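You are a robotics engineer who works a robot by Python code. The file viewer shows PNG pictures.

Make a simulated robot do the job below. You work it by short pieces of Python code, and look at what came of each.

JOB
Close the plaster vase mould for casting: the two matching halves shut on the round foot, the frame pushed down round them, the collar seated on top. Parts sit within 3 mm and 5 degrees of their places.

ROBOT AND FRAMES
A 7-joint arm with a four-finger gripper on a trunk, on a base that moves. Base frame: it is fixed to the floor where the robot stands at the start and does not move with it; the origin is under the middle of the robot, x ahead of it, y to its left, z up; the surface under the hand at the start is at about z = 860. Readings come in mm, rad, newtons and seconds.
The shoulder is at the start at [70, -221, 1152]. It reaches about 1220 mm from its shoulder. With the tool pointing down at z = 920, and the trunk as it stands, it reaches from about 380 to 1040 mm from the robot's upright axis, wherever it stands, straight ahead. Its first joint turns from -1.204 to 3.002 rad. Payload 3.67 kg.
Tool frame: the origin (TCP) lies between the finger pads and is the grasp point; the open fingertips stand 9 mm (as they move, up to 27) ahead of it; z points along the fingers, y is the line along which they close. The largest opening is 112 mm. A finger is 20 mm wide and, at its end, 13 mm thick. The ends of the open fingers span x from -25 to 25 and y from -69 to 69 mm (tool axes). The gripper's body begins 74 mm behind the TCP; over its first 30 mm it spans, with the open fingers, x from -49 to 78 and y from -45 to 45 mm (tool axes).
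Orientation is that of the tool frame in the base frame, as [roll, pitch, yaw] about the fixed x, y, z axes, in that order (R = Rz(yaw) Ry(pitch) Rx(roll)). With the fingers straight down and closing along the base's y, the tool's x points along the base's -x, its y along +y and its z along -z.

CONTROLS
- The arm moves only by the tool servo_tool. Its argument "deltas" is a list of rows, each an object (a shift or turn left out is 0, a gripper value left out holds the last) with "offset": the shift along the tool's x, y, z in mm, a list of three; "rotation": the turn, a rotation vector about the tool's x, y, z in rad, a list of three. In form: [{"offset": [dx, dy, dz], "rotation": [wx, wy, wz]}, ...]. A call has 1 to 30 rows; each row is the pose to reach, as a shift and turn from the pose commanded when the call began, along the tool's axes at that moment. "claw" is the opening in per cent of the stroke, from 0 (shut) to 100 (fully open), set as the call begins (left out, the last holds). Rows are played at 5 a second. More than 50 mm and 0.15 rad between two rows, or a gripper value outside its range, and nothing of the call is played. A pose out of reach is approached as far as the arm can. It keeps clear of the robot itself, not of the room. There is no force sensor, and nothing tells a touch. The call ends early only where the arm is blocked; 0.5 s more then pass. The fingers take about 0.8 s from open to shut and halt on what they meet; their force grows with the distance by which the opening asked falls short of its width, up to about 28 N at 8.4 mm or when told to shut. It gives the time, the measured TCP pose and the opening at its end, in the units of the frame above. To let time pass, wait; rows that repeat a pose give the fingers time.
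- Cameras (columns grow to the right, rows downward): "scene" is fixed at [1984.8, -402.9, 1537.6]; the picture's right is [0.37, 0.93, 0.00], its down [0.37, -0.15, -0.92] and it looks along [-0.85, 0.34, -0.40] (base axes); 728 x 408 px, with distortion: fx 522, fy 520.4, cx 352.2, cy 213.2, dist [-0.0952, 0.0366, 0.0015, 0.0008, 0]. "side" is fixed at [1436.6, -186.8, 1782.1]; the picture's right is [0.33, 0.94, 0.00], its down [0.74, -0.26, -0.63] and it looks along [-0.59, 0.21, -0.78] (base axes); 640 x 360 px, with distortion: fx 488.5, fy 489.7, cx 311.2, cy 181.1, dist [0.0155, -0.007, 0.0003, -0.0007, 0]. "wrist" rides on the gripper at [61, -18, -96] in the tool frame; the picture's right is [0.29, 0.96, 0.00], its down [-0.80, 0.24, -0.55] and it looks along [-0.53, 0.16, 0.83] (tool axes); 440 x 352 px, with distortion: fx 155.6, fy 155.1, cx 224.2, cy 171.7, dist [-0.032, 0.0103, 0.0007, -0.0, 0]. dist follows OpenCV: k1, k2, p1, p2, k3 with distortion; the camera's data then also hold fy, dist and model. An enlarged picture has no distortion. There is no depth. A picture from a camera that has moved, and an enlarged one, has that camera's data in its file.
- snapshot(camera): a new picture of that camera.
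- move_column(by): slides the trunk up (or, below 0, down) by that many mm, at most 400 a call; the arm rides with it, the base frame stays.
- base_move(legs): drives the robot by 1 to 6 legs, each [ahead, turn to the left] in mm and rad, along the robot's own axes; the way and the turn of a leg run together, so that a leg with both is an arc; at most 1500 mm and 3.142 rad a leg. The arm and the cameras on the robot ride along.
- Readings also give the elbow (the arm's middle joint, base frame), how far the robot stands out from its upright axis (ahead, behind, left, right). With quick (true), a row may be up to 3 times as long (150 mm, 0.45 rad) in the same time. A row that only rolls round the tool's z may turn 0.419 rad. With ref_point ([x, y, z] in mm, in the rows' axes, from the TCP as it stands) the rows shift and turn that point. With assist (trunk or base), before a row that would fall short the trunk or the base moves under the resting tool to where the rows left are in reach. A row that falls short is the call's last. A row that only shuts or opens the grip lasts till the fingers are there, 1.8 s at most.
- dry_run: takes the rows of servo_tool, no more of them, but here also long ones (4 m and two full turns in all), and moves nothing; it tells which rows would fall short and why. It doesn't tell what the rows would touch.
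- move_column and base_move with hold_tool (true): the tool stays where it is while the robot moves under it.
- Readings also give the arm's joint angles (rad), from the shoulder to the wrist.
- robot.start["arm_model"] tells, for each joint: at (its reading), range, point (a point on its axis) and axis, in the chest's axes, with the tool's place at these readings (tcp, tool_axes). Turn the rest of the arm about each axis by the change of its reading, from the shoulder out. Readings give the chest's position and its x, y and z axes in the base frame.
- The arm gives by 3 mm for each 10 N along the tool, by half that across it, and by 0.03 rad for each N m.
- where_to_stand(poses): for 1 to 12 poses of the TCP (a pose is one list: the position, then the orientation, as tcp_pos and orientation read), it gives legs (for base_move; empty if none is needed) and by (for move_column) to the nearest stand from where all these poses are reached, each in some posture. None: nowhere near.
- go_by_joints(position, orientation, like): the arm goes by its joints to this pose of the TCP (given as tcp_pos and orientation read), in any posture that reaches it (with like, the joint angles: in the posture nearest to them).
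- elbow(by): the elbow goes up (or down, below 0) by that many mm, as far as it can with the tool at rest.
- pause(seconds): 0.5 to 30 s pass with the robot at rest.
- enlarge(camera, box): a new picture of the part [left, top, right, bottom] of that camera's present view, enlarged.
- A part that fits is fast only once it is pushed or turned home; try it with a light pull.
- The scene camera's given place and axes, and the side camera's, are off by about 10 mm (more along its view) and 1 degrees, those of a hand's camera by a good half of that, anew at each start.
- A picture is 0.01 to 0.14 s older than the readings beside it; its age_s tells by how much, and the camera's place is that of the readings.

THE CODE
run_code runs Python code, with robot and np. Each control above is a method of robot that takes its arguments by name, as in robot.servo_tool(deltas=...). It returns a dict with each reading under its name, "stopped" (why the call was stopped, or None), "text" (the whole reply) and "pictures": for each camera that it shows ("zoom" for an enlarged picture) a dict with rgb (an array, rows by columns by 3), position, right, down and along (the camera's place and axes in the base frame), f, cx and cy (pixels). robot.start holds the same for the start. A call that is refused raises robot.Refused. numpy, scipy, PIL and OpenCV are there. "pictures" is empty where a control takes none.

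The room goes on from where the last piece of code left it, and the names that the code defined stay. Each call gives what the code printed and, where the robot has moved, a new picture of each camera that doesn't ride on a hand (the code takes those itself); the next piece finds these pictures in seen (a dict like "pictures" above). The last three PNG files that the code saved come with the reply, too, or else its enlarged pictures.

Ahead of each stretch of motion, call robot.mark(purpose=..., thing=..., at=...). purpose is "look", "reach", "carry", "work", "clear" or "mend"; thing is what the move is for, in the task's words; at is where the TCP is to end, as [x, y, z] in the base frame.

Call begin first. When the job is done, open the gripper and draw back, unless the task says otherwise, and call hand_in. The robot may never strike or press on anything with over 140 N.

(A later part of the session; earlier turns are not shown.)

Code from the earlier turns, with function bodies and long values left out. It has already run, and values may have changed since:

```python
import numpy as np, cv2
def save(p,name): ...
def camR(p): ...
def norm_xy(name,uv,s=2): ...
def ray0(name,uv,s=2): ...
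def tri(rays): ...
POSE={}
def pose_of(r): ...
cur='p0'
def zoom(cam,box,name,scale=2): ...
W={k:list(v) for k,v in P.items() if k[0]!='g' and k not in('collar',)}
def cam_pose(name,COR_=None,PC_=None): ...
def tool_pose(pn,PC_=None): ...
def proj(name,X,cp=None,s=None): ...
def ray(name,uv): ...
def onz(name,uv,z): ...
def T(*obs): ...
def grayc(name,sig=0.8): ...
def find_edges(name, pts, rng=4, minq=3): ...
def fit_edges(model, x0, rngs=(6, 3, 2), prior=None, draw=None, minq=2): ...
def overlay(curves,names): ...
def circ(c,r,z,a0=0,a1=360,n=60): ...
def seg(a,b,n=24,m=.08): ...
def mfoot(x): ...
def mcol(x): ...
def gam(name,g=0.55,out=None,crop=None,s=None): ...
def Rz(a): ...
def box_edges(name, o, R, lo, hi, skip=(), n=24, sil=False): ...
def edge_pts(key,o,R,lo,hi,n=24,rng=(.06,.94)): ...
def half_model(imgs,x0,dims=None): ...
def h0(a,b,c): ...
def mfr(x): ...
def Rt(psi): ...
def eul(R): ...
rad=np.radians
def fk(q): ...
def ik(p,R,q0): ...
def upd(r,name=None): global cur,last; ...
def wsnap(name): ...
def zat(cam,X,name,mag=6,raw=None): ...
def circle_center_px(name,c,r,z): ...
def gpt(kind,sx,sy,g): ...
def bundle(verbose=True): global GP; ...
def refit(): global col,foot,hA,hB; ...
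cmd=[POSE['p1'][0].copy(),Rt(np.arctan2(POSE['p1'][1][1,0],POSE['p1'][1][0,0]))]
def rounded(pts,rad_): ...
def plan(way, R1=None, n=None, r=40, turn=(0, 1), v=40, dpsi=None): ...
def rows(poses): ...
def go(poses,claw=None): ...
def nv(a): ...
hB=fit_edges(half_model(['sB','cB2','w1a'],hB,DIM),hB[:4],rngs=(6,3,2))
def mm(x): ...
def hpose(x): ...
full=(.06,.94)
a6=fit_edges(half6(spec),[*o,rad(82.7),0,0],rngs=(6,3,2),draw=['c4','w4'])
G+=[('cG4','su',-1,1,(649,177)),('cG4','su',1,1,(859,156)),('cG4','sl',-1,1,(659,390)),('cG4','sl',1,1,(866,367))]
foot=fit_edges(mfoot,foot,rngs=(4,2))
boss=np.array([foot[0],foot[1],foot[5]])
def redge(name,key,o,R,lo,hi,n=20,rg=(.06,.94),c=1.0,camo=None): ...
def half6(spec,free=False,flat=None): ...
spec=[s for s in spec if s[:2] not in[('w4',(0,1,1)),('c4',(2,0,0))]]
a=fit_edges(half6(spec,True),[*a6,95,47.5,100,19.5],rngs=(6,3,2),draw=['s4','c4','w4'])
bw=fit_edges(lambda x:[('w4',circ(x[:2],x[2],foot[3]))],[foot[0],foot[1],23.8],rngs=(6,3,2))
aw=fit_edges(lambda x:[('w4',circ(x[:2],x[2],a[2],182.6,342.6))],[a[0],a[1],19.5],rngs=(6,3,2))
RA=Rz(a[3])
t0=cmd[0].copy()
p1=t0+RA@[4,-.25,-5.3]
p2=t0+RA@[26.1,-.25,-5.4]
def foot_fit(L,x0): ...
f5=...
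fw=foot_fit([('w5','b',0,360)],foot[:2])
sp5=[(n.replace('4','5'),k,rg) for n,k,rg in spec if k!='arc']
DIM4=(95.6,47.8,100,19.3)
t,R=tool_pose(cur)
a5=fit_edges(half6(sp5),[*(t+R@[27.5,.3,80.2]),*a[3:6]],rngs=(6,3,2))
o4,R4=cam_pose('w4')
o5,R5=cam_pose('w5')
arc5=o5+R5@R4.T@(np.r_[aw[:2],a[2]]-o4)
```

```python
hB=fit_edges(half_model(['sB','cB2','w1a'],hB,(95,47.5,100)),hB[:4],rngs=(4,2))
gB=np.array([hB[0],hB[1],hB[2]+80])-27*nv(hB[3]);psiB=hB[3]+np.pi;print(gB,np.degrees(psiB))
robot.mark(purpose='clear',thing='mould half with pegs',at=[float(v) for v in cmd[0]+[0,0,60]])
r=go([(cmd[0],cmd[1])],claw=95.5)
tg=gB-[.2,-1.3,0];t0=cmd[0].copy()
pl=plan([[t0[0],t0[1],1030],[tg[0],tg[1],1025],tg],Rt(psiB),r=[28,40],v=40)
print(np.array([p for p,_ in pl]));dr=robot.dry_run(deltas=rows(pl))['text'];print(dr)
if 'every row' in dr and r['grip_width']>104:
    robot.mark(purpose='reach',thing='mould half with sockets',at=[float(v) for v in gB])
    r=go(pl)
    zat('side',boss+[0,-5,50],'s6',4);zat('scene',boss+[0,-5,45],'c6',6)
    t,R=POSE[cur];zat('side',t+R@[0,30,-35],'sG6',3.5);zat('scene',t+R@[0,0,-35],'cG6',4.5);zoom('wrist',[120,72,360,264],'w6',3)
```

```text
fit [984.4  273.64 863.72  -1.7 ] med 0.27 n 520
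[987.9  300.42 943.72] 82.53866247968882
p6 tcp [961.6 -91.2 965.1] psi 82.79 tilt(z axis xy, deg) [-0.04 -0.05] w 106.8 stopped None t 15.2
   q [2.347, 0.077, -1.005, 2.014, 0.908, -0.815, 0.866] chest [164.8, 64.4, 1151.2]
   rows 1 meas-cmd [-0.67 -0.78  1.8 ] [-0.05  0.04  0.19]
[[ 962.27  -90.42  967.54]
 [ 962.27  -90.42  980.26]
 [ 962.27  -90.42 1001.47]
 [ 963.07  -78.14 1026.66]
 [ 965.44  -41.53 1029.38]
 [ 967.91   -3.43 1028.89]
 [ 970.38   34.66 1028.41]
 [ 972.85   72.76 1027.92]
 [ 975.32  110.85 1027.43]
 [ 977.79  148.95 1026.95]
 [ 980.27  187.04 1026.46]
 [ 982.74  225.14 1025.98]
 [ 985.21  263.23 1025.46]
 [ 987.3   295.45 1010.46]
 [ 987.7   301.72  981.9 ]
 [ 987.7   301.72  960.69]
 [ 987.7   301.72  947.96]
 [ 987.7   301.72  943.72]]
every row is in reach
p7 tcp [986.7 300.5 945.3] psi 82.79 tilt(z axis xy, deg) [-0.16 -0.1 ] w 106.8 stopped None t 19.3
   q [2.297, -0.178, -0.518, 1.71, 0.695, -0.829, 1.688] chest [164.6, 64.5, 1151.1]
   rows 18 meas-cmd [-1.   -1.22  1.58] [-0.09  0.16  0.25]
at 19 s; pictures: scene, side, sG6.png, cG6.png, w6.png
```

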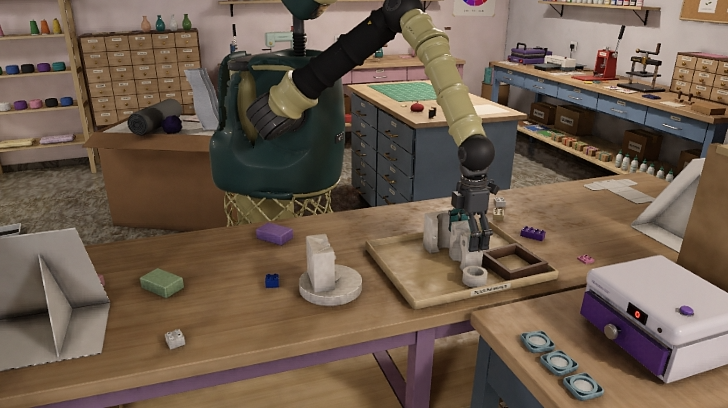

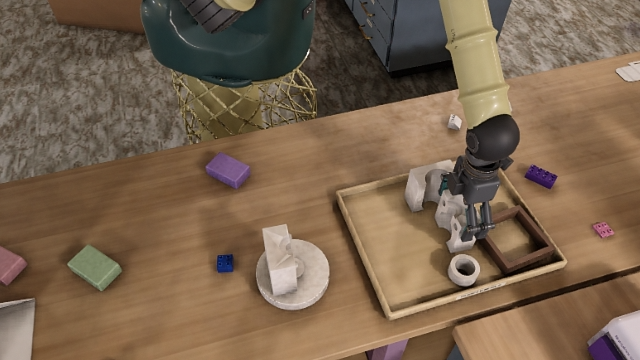

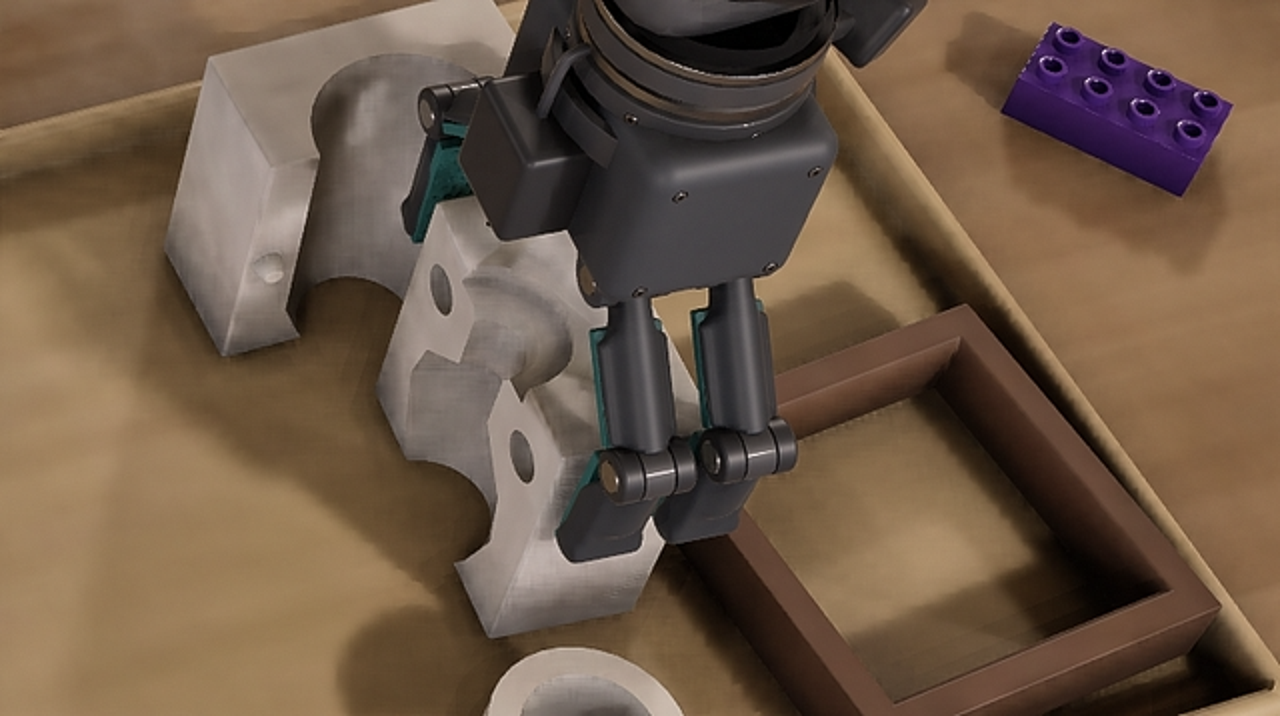

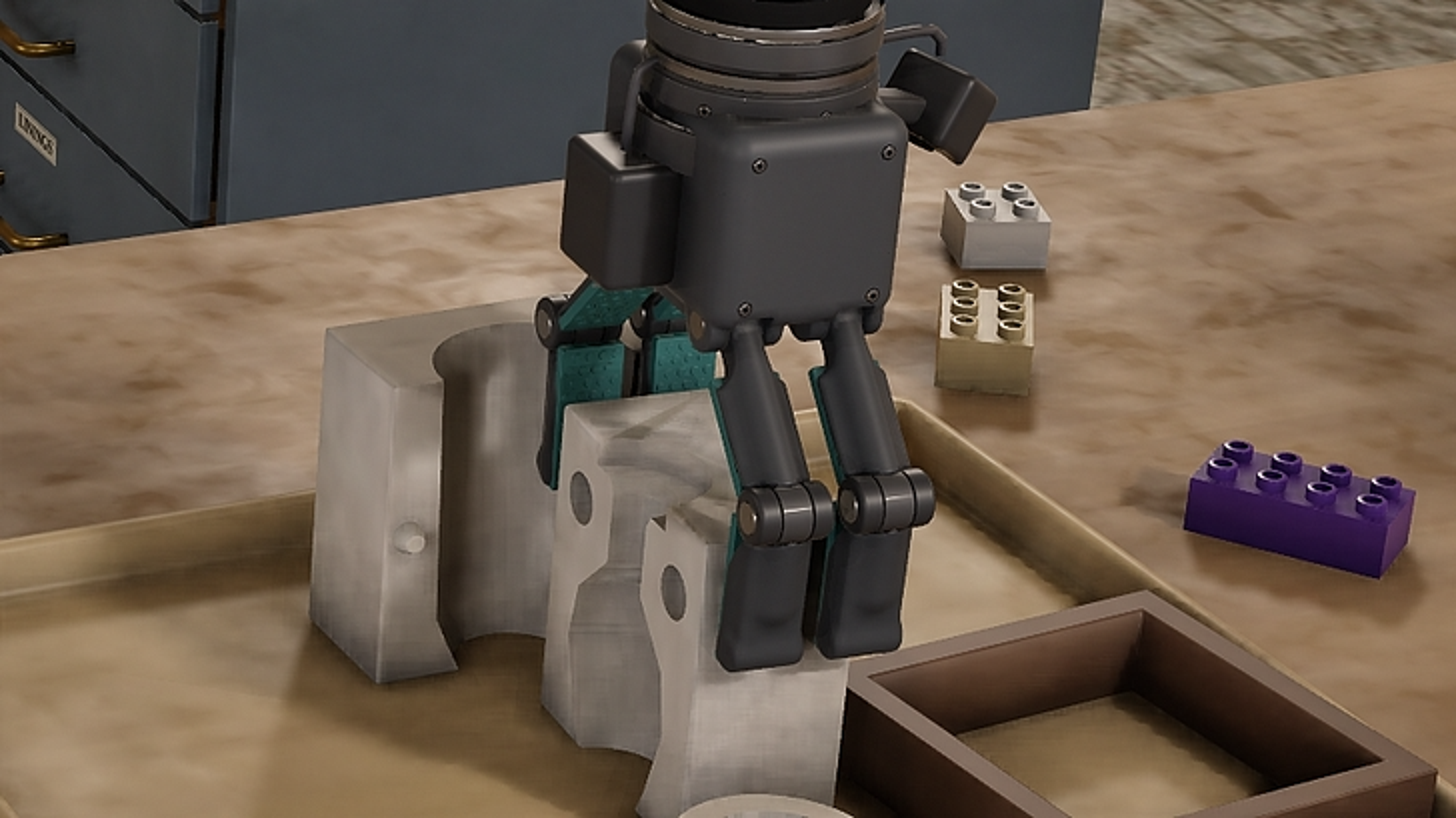

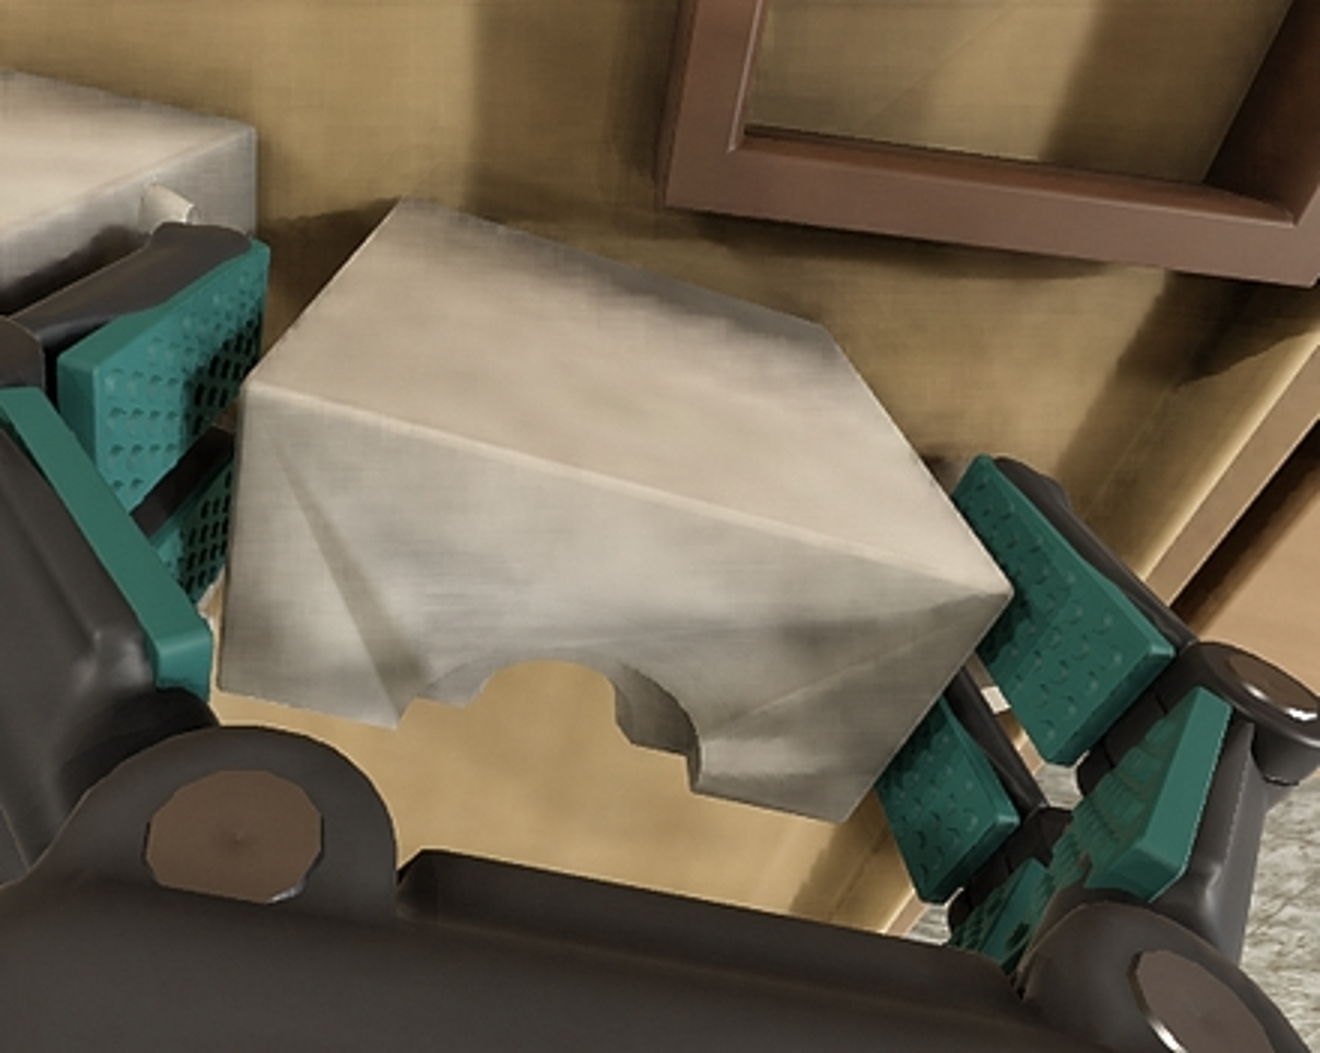

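```python
zoom('wrist',[215,0,400,148],'w6f',3)
G+=[('sG6','su',-1,1,(680,196)),('sG6','su',1,1,(815,172)),('sG6','sl',-1,1,(640,291)),('sG6','sl',1,1,(770,268)),
('cG6','su',-1,1,(759,165)),('cG6','su',1,1,(888,152)),('cG6','sl',-1,1,(745,309)),('cG6','sl',1,1,(872,295))]
W['F3i'].append(('w6',(1298,224)))
bundle()
foot=fit_edges(mfoot,foot,rngs=(4,2))
spA=[(n,k,full) for n in('s6','c6') for k in[(0,0,0),(2,1,0),(2,0,1),(0,1,1),(1,0,0)]]+[(n,(1,1,1),rg) for n in('s6','c6') for rg in[(.02,.25),(.75,.98)]]+[('s6',(2,0,0),full),('s6',(0,0,1),full),('c6',(0,0,1),full)]
a6=fit_edges(half6(spA,True),[*a5,*DIM4],rngs=(4,2,2),draw=['s6','c6'],prior=lambda x:[x[9]-19.3,(x[2]-foot[5])*3])
print(np.degrees(a6[3:6]),Rz(a6[3]).T@(np.r_[foot[:2],foot[5]]-a6[:3]))
```

```text
cost 56.367677425210466 n 260
side [-0.8   5.33  4.01] [ 0.16 -0.14  0.38]
scene [-5.74  0.82 -1.62] [-0.35 -0.28  0.08]
wrist [-2.79 -0.73 -6.69] [-0.15 -0.38 -0.12]
GP [  25.25   25.55   28.08  -76.8    69.19  -38.93   55.96    9.01   19.02   40.69 -127.75  -85.71]
p0 [ 0.03 -0.06  0.2 ] [-0.03  0.06  0.03]
p1 [ 0.4  -0.46 -0.21] [ 0.01 -0.03 -0.02]
p2 [0.05 0.17 0.34] [ 0.05 -0.08 -0.1 ]
p4 [-0.38  0.   -0.15] [-0.07  0.04  0.06]
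p7 [-0.1   0.31 -0.15] [-0.01 -0.11 -0.01]
('C4', 'w0c', array([-5.23, -1.6 ]))
('F3i', 'w1a', array([5.42, 0.22]))
('boss', 'w4', array([-2.83,  3.02]))
(('t', 25, 1), 'w0a', array([ 4.06, -8.36]))
(('t', 5, 1), 'w0a', array([ 0.79, -5.1 ]))
(('t', -5, 1), 'w0a', array([ 3.05, -4.9 ]))
(('t', 25, -1), 'w0b', array([ 1.46, -6.03]))
(('t', 5, -1), 'w0b', array([-0.51, -4.89]))
(('t', -25, -1), 'cG', array([-0.18, -4.44]))
boss [965.96 -65.37 893.6 ] [0.37 0.28 0.76]
fit [965.47 -65.45  23.79 893.25  75.   883.65 859.55  19.48] med 0.24 n 318
fit [966.02 -65.01 884.42   1.44  -0.    -0.    94.98  47.86  99.55  19.3 ] med 0.03 n 319
[82.73 -0.   -0.24] [-0.51  0.49 -0.77]
at 19 s; pictures: w6f.png, o_s6.png, o_c6.png
```

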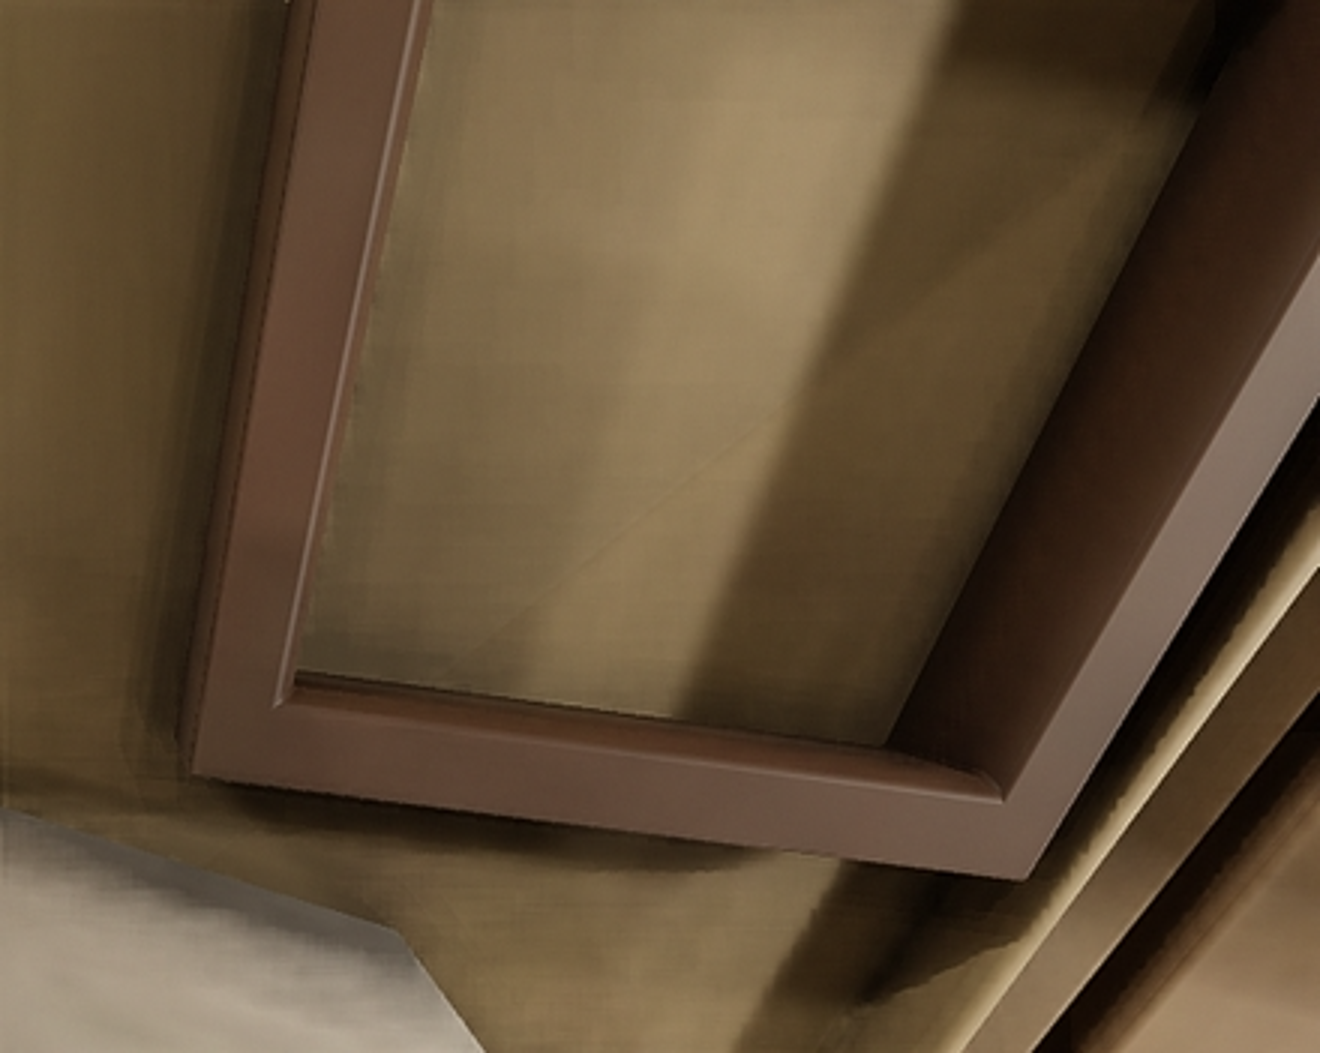

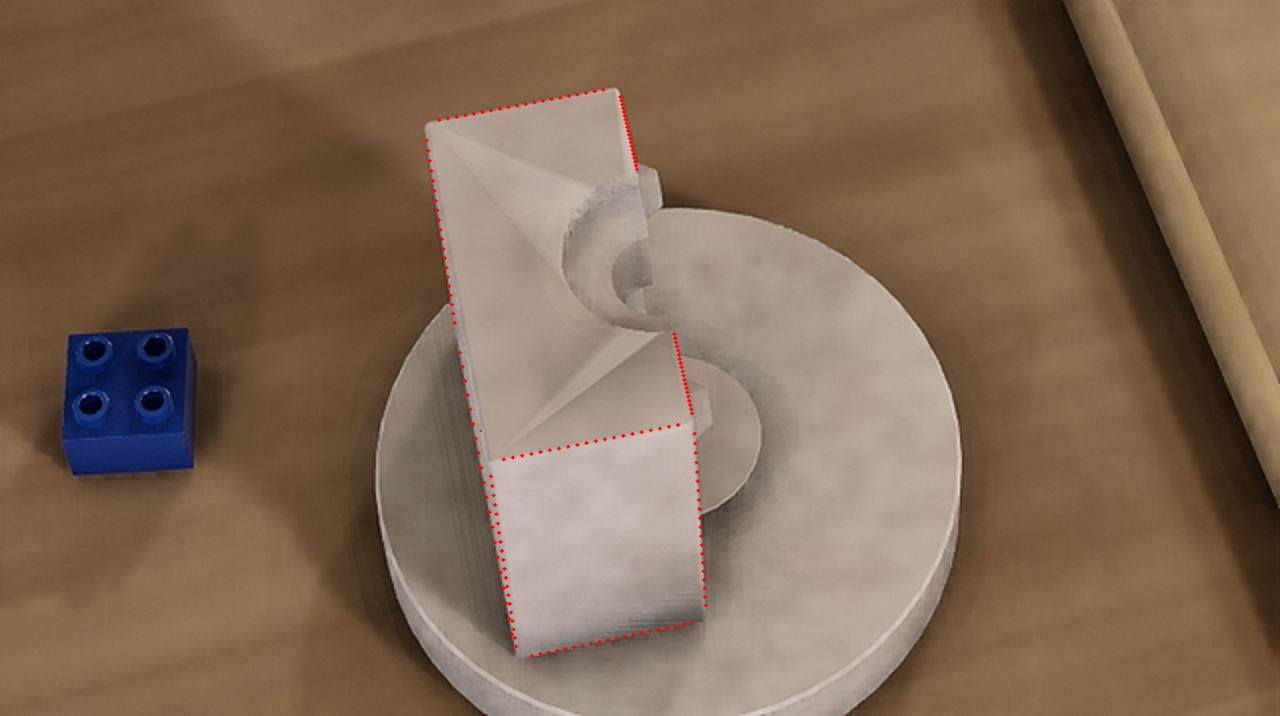

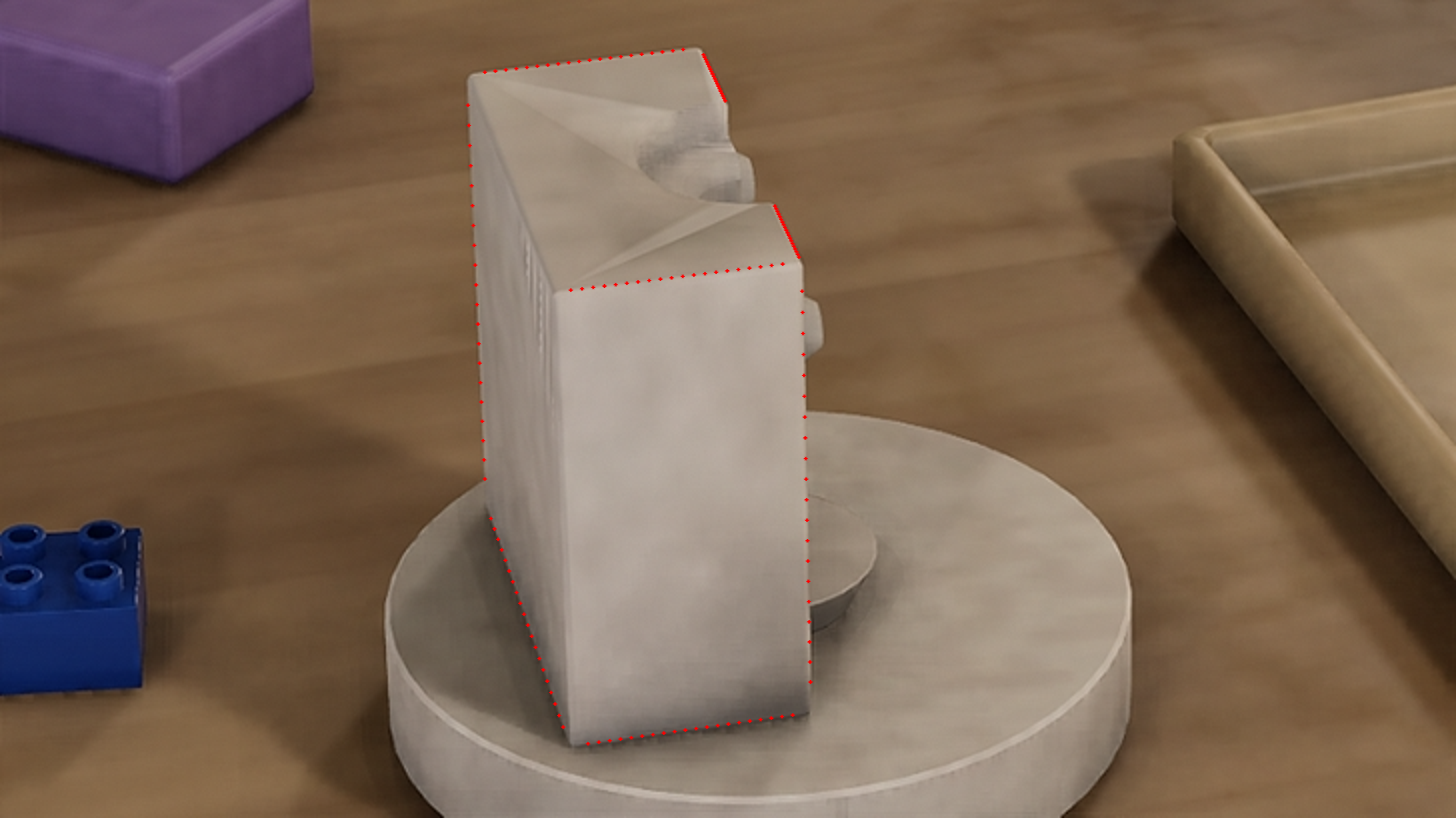

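```python
hB=fit_edges(half_model(['sB','cB2','w1a'],hB,(95,47.5,100)),hB[:4],rngs=(4,2))
t,R=tool_pose(cur);Bt=R.T@(hB[:3]-t);print('B in tool',Bt)
robot.mark(purpose='reach',thing='mould half with sockets',at=[float(v) for v in t])
r=go([(cmd[0],cmd[1])],claw=0)
nA=nv(a6[3]);boss=np.array([foot[0],foot[1],foot[5]])
hov=boss+(24-Bt[0])*nA+[0,0,Bt[2]+5]-np.array([-.3,-1.3,.7]);t0=cmd[0].copy()
pl=plan([t0+[0,0,60],[hov[0],hov[1],t0[2]+60],hov],Rt(a6[3]),r=[28,28],v=36)
print(np.array([p for p,_ in pl]));dr=robot.dry_run(deltas=rows(pl))['text'];print(dr)
if 'every row' in dr and 93<r['grip_width']<98:
    robot.mark(purpose='carry',thing='mould half with sockets',at=[float(v) for v in hov-24*nA-[0,0,5]])
    r=go(pl)
    zat('side',boss+[0,15,50],'s7',4);zat('scene',boss+[0,15,45],'c7',6);zoom('wrist',[140,100,340,260],'w7',3)
```

```text
fit [984.3  273.42 863.71  -1.7 ] med 0.28 n 521
B in tool [-27.31   1.21  81.49]
p8 tcp [986.8 300.1 946.4] psi 82.51 tilt(z axis xy, deg) [ 0.19 -0.14] w 96.3 stopped None t 20.3
   q [2.299, -0.18, -0.52, 1.71, 0.695, -0.829, 1.693] chest [164.6, 64.0, 1151.6]
   rows 1 meas-cmd [-0.9  -1.62  2.68] [-0.14 -0.19 -0.03]
[[ 987.7   301.72  948.32]
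 [ 987.7   301.72  962.14]
 [ 987.65  300.75  985.09]
 [ 986.53  277.8  1003.55]
 [ 984.84  243.31 1003.72]
 [ 983.15  208.81 1003.72]
 [ 981.46  174.32 1003.72]
 [ 979.77  139.82 1003.72]
 [ 978.07  105.33 1003.72]
 [ 976.38   70.84 1003.72]
 [ 974.69   36.34 1003.72]
 [ 973.13    4.53 1002.56]
 [ 972.34  -11.59  987.69]
 [ 972.26  -13.26  974.04]
 [ 972.26  -13.26  969.43]]
every row is in reach
p9 tcp [971.8 -14.2 970.4] psi 82.45 tilt(z axis xy, deg) [ 0.09 -0.01] w 95.8 stopped None t 23.8
   q [2.519, 0.145, -0.757, 1.991, 0.538, -0.66, 1.3] chest [165.7, 64.5, 1151.9]
   rows 15 meas-cmd [-0.46 -0.94  0.97] [-0.01 -0.09 -0.28]
at 24 s; pictures: scene, side, s7.png, c7.png, w7.png
```

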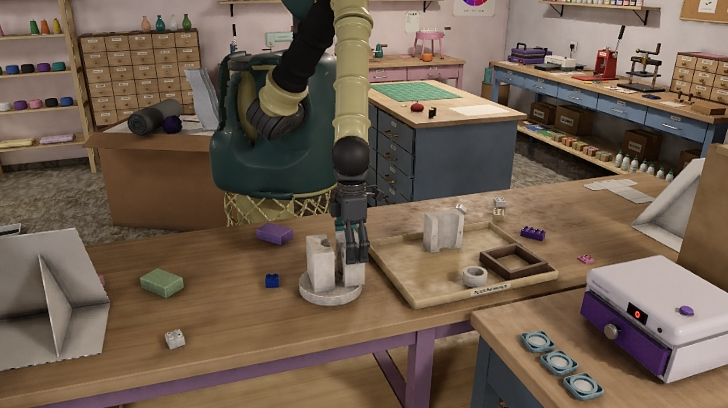

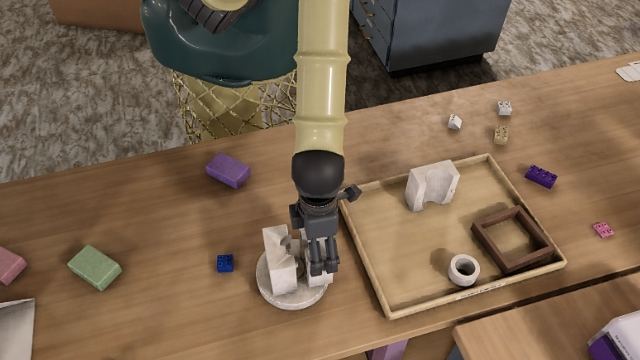

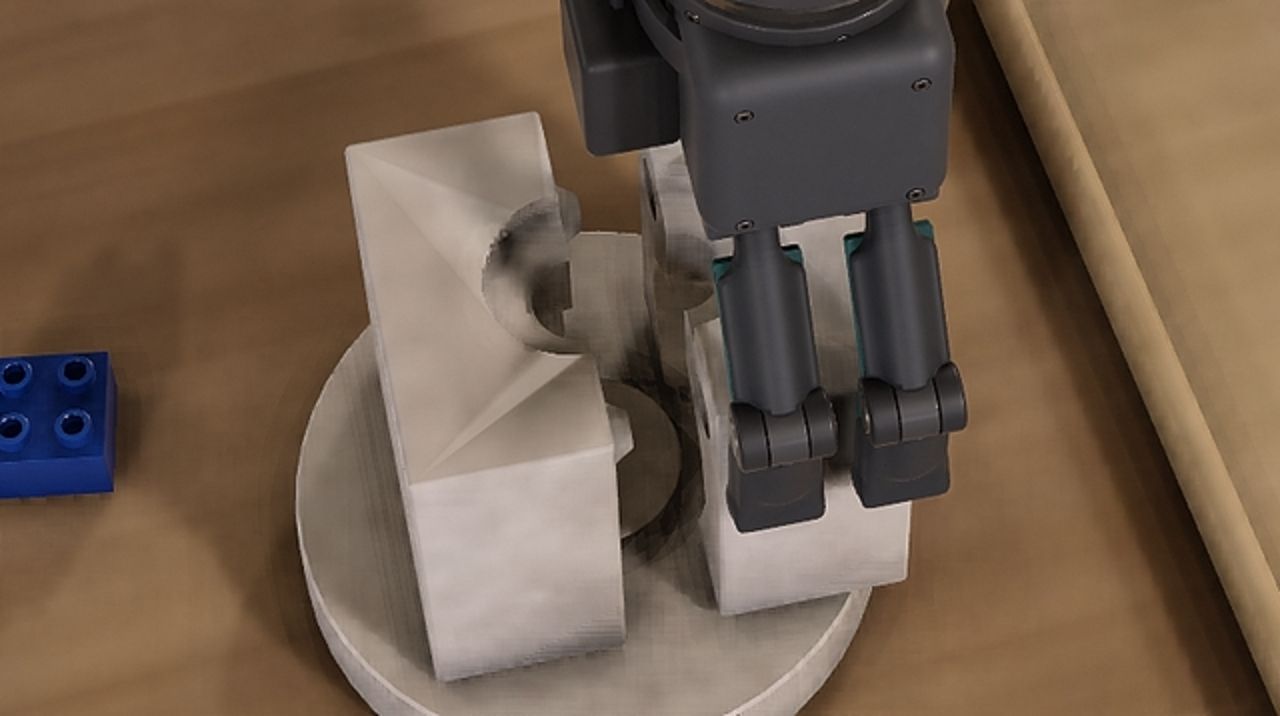

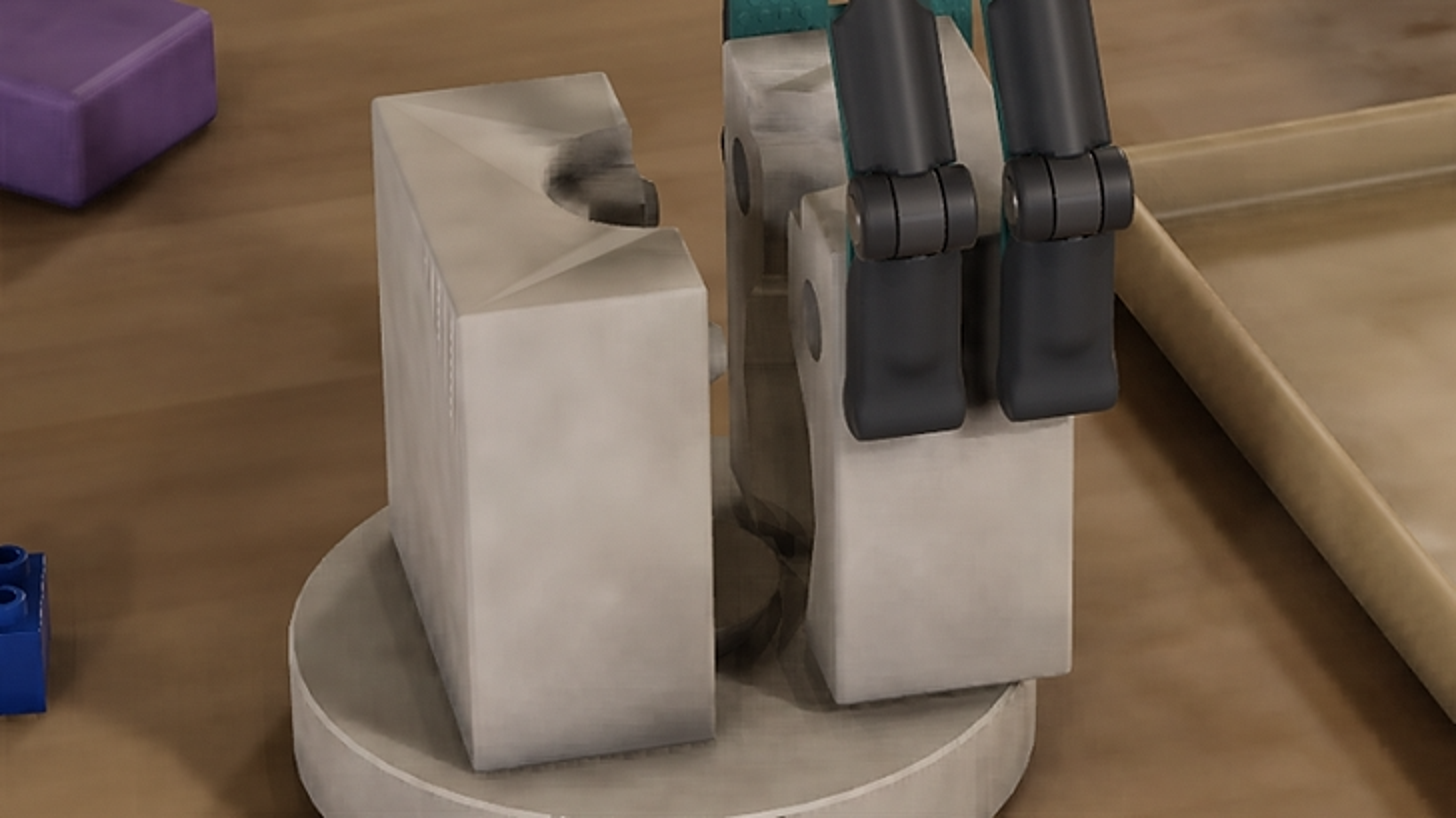

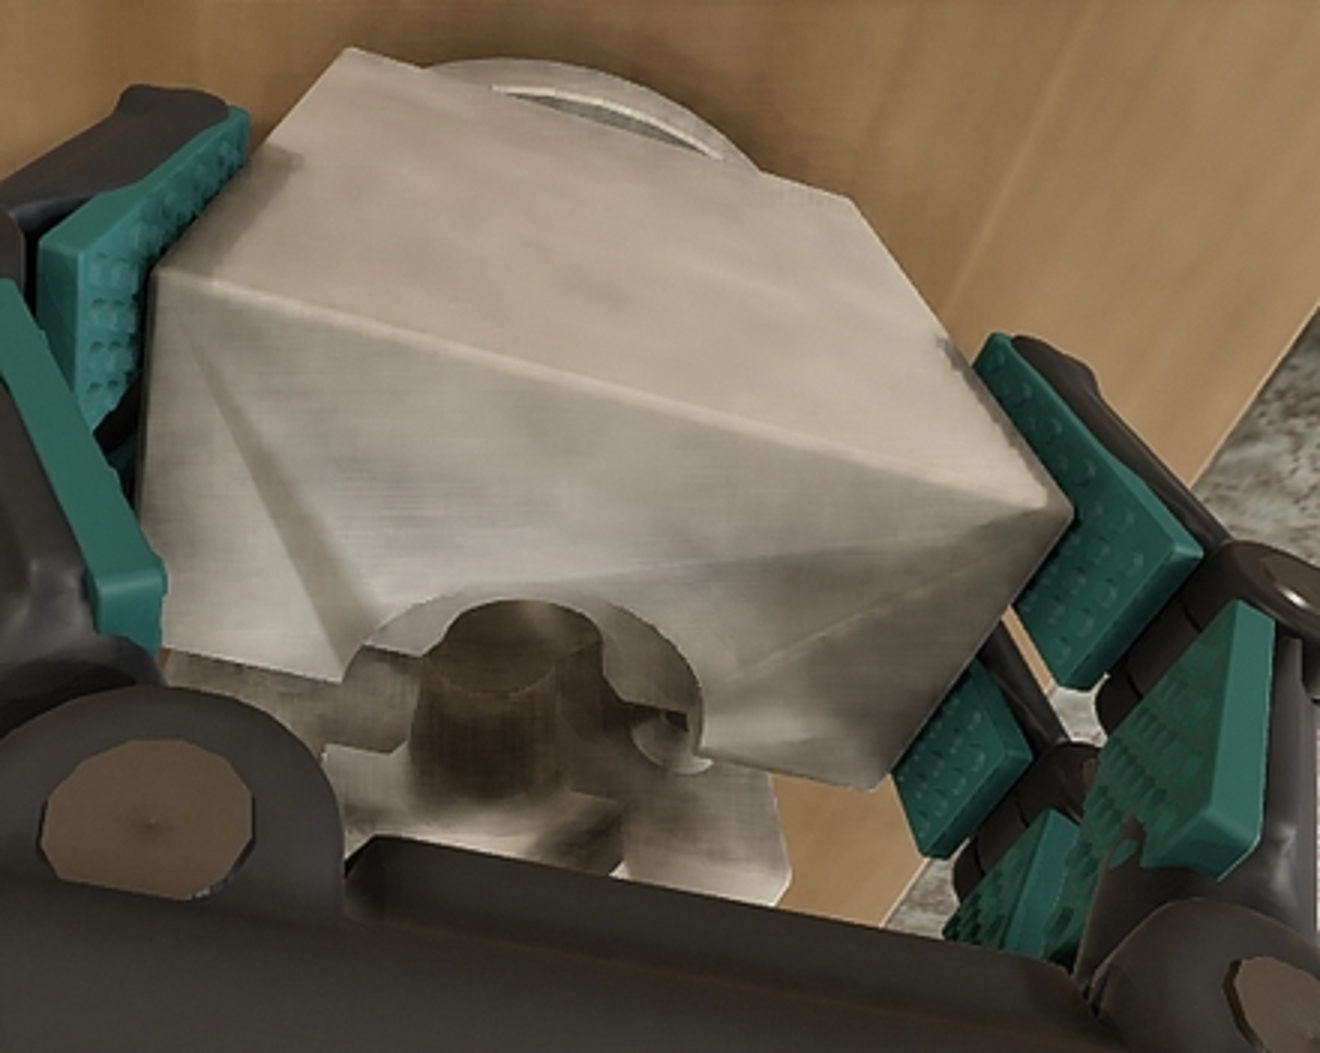

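```python
DIM4=(95.3,47.8,99.8,19.3)
spA=[(n,k,full) for n in('s7','c7') for k in[(0,0,0),(2,1,0),(2,0,1),(0,1,1),(1,0,0),(0,0,1)]]+[(n,(1,1,1),rg) for n in('s7','c7') for rg in[(.02,.25),(.75,.98)]]+[('s7',(2,0,0),full),('w7',(2,1,0),(.7,.97))]
a7=fit_edges(half6(spA),a6[:6],rngs=(4,2,2))
spB=[('s7',(0,1,0),full),('c7',(0,1,0),full),('c7',(2,0,1),(.03,.55)),('s7',(2,0,1),(.03,.35)),('c7',(2,1,1),(.03,.55)),('c7',(2,1,0),(.3,.97)),('s7',(2,1,0),(.4,.97)),('c7',(0,0,1),(.55,.97)),('s7',(0,0,1),(.8,.97)),('c7',(1,0,1),(.03,.5)),
 ('w7',(1,0,0),(.02,.15)),('w7',(1,0,0),(.85,.98)),('w7',(2,0,0),(.03,.6)),('w7',(2,0,1),(.03,.95)),('w7',(0,1,1),full),('w7',(1,1,1),(.03,.25)),('w7',(1,1,1),(.85,.97))]
t,R=tool_pose(cur)
b7=fit_edges(half6(spB),[*(t+R@[-27.3,0.2,82]),rad(262.5),0,0],rngs=(6,3,2),draw=['s7','c7','w7'])
print('A',np.degrees(a7[3:]),'B',np.degrees(b7[3:]),'B in tool',R.T@(b7[:3]-t))
RA=Rz(a7[3]);print('B in A frame',RA.T@(b7[:3]-a7[:3]),'at peg height',RA.T@(b7[:3]+hpose(b7)[1]@[0,0,78]-a7[:3]-hpose(a7)[1]@[0,0,78]),'boss in A',RA.T@(boss-a7[:3]))
```

```text
fit [965.81 -65.   883.98   1.44  -0.    -0.  ] med 0.25 n 338
fit [968.2  -41.01 887.48   4.58   0.    -0.  ] med 0.24 n 302
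A [82.78 -0.05 -0.29] B [262.65   0.13  -0.07] B in tool [-27.05  -0.18  82.92]
B in A frame [24.1   0.64  3.49] at peg height [23.9   0.32  3.49] boss in A [-0.49  0.28 -0.34]
at 24 s; pictures: o_s7.png, o_c7.png, o_w7.png
```

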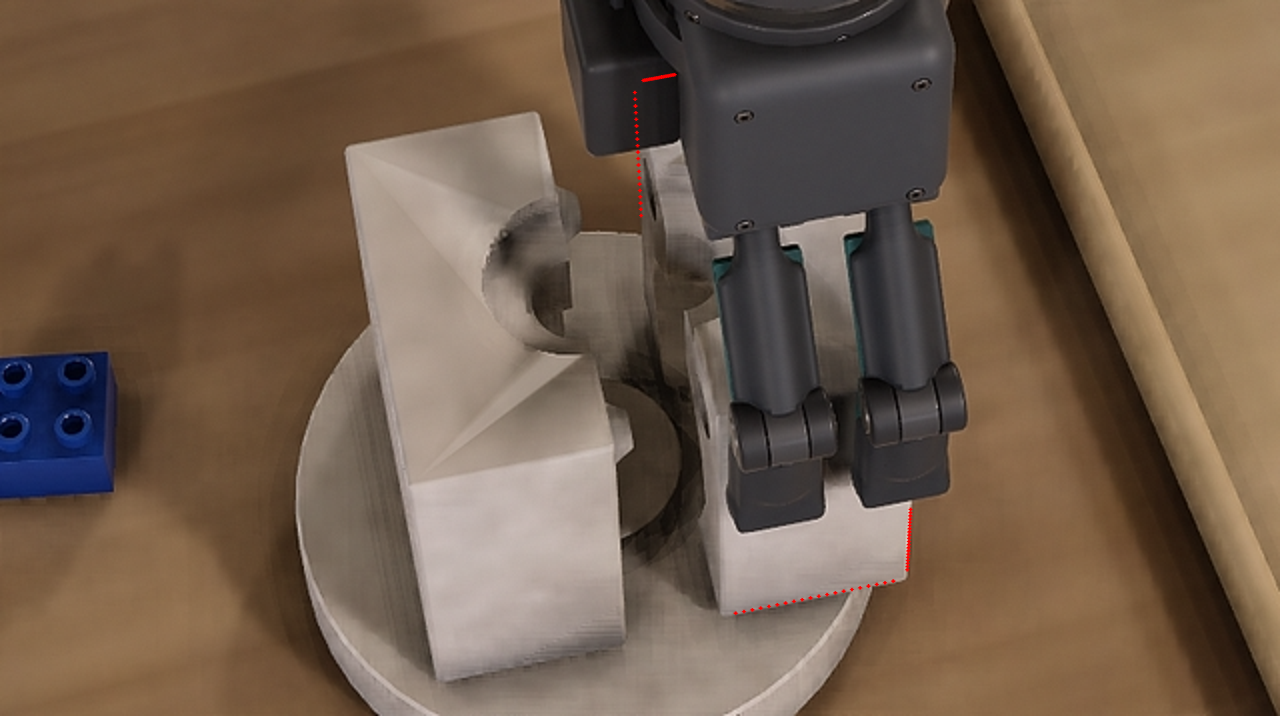

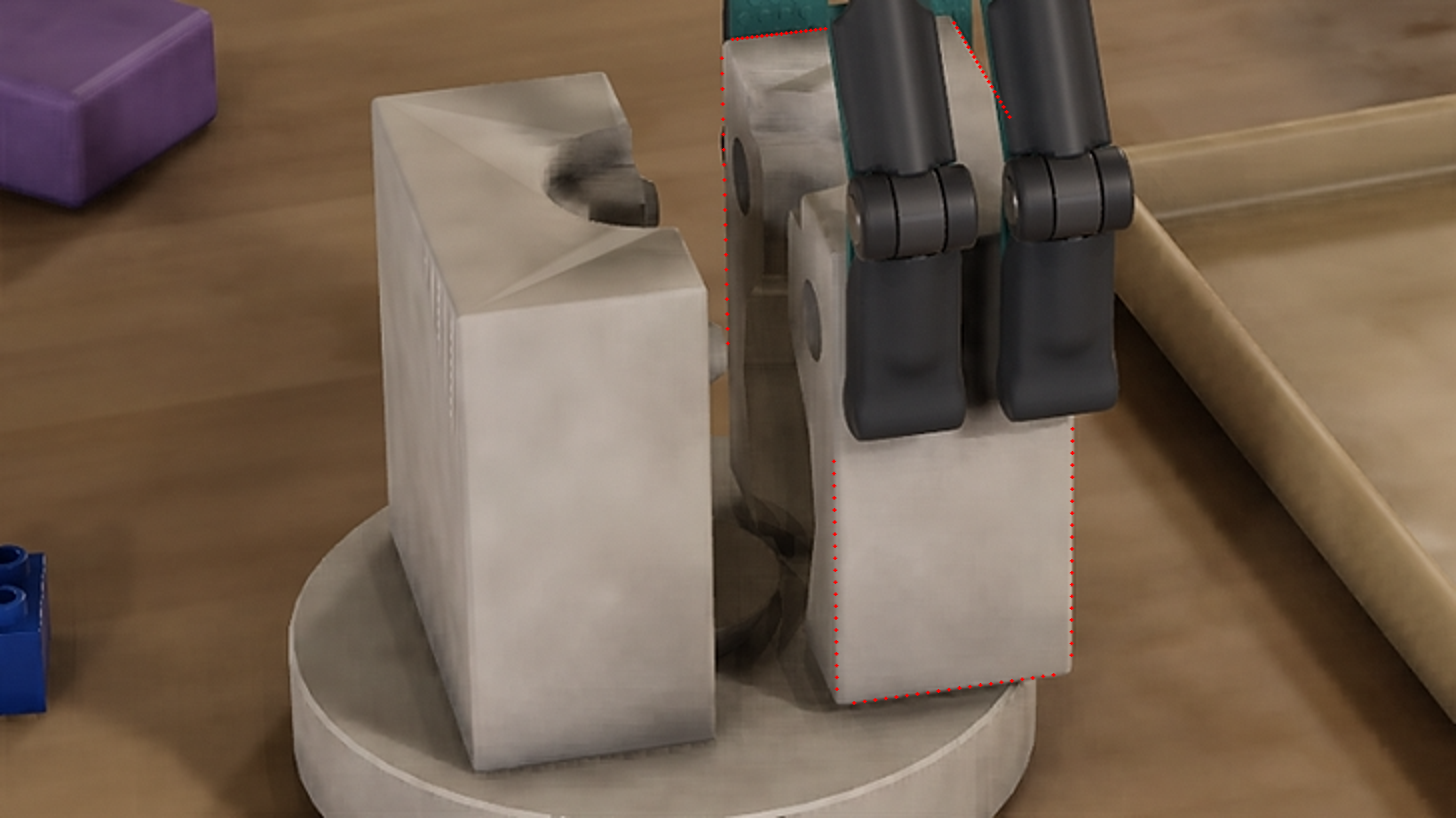

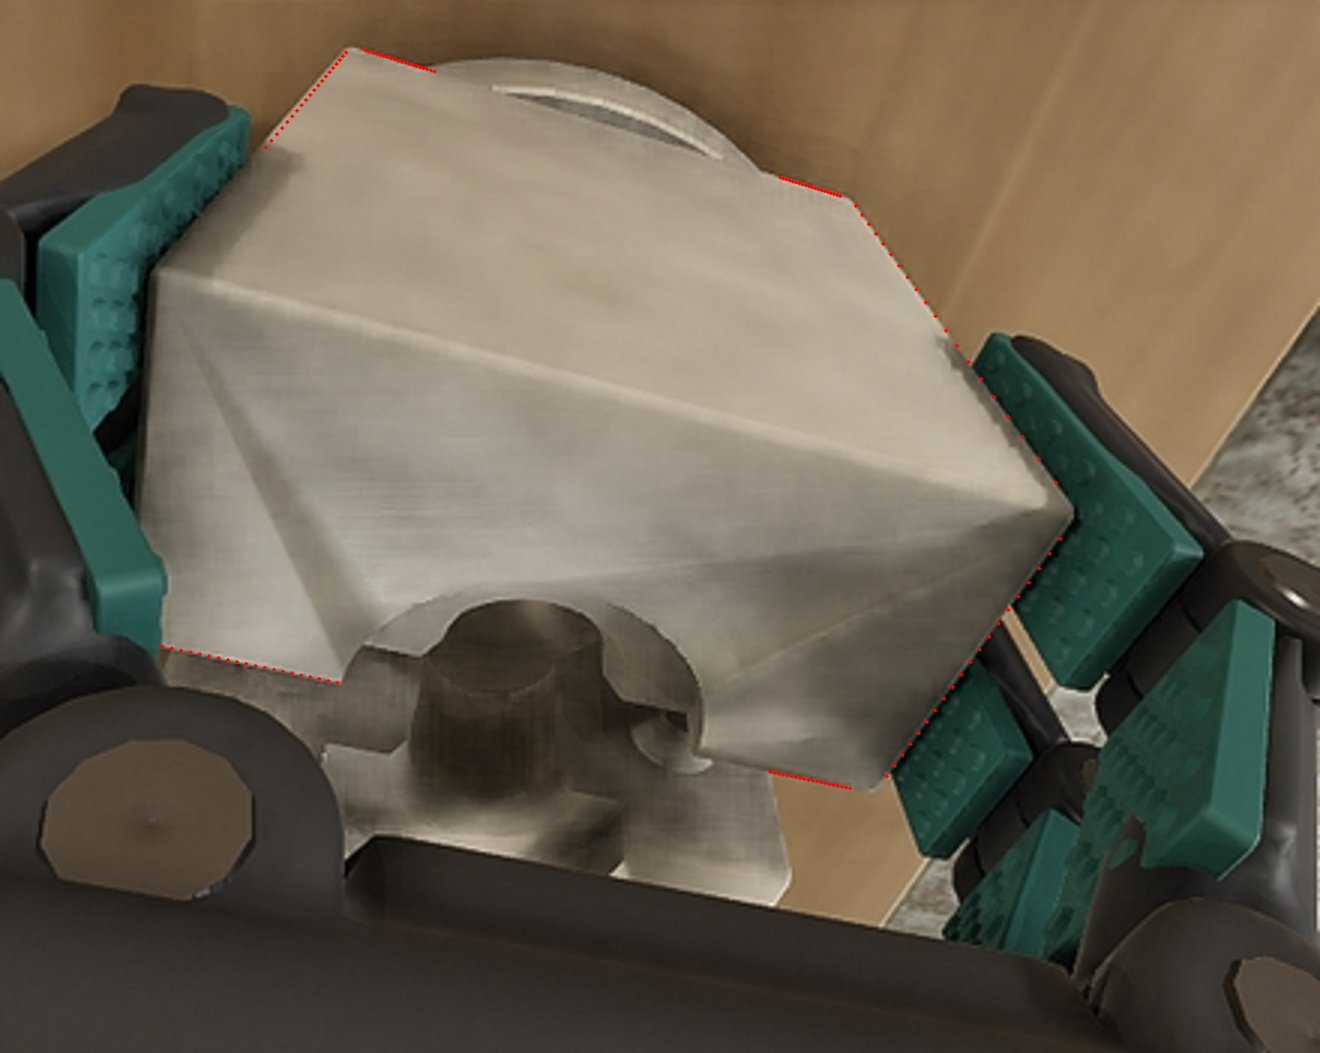

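```python
t0=cmd[0].copy()
p1=t0+RA@[-4,-.4,-3.6];p2=t0+RA@[-24.5,-.4,-3.8]
robot.mark(purpose='carry',thing='mould half with sockets',at=[float(v) for v in p2])
r=go(plan([p1,p2],Rz(rad(.13))@cmd[1],r=4,v=5))
zat('side',boss+[0,0,50],'s8',4);zat('scene',boss+[0,0,45],'c8',6);zoom('wrist',[140,100,340,260],'w8',3);
```

```text
p10 tcp [969.6 -38.  966.2] psi 82.91 tilt(z axis xy, deg) [ 0.15 -0.02] w 95.8 stopped None t 25.4
   q [2.532, 0.178, -0.782, 2.002, 0.524, -0.642, 1.264] chest [165.5, 64.8, 1151.9]
   rows 7 meas-cmd [ 0.02 -0.39  0.57] [-0.02 -0.15  0.05]
at 25 s; pictures: scene, side, s8.png, c8.png, w8.png
```

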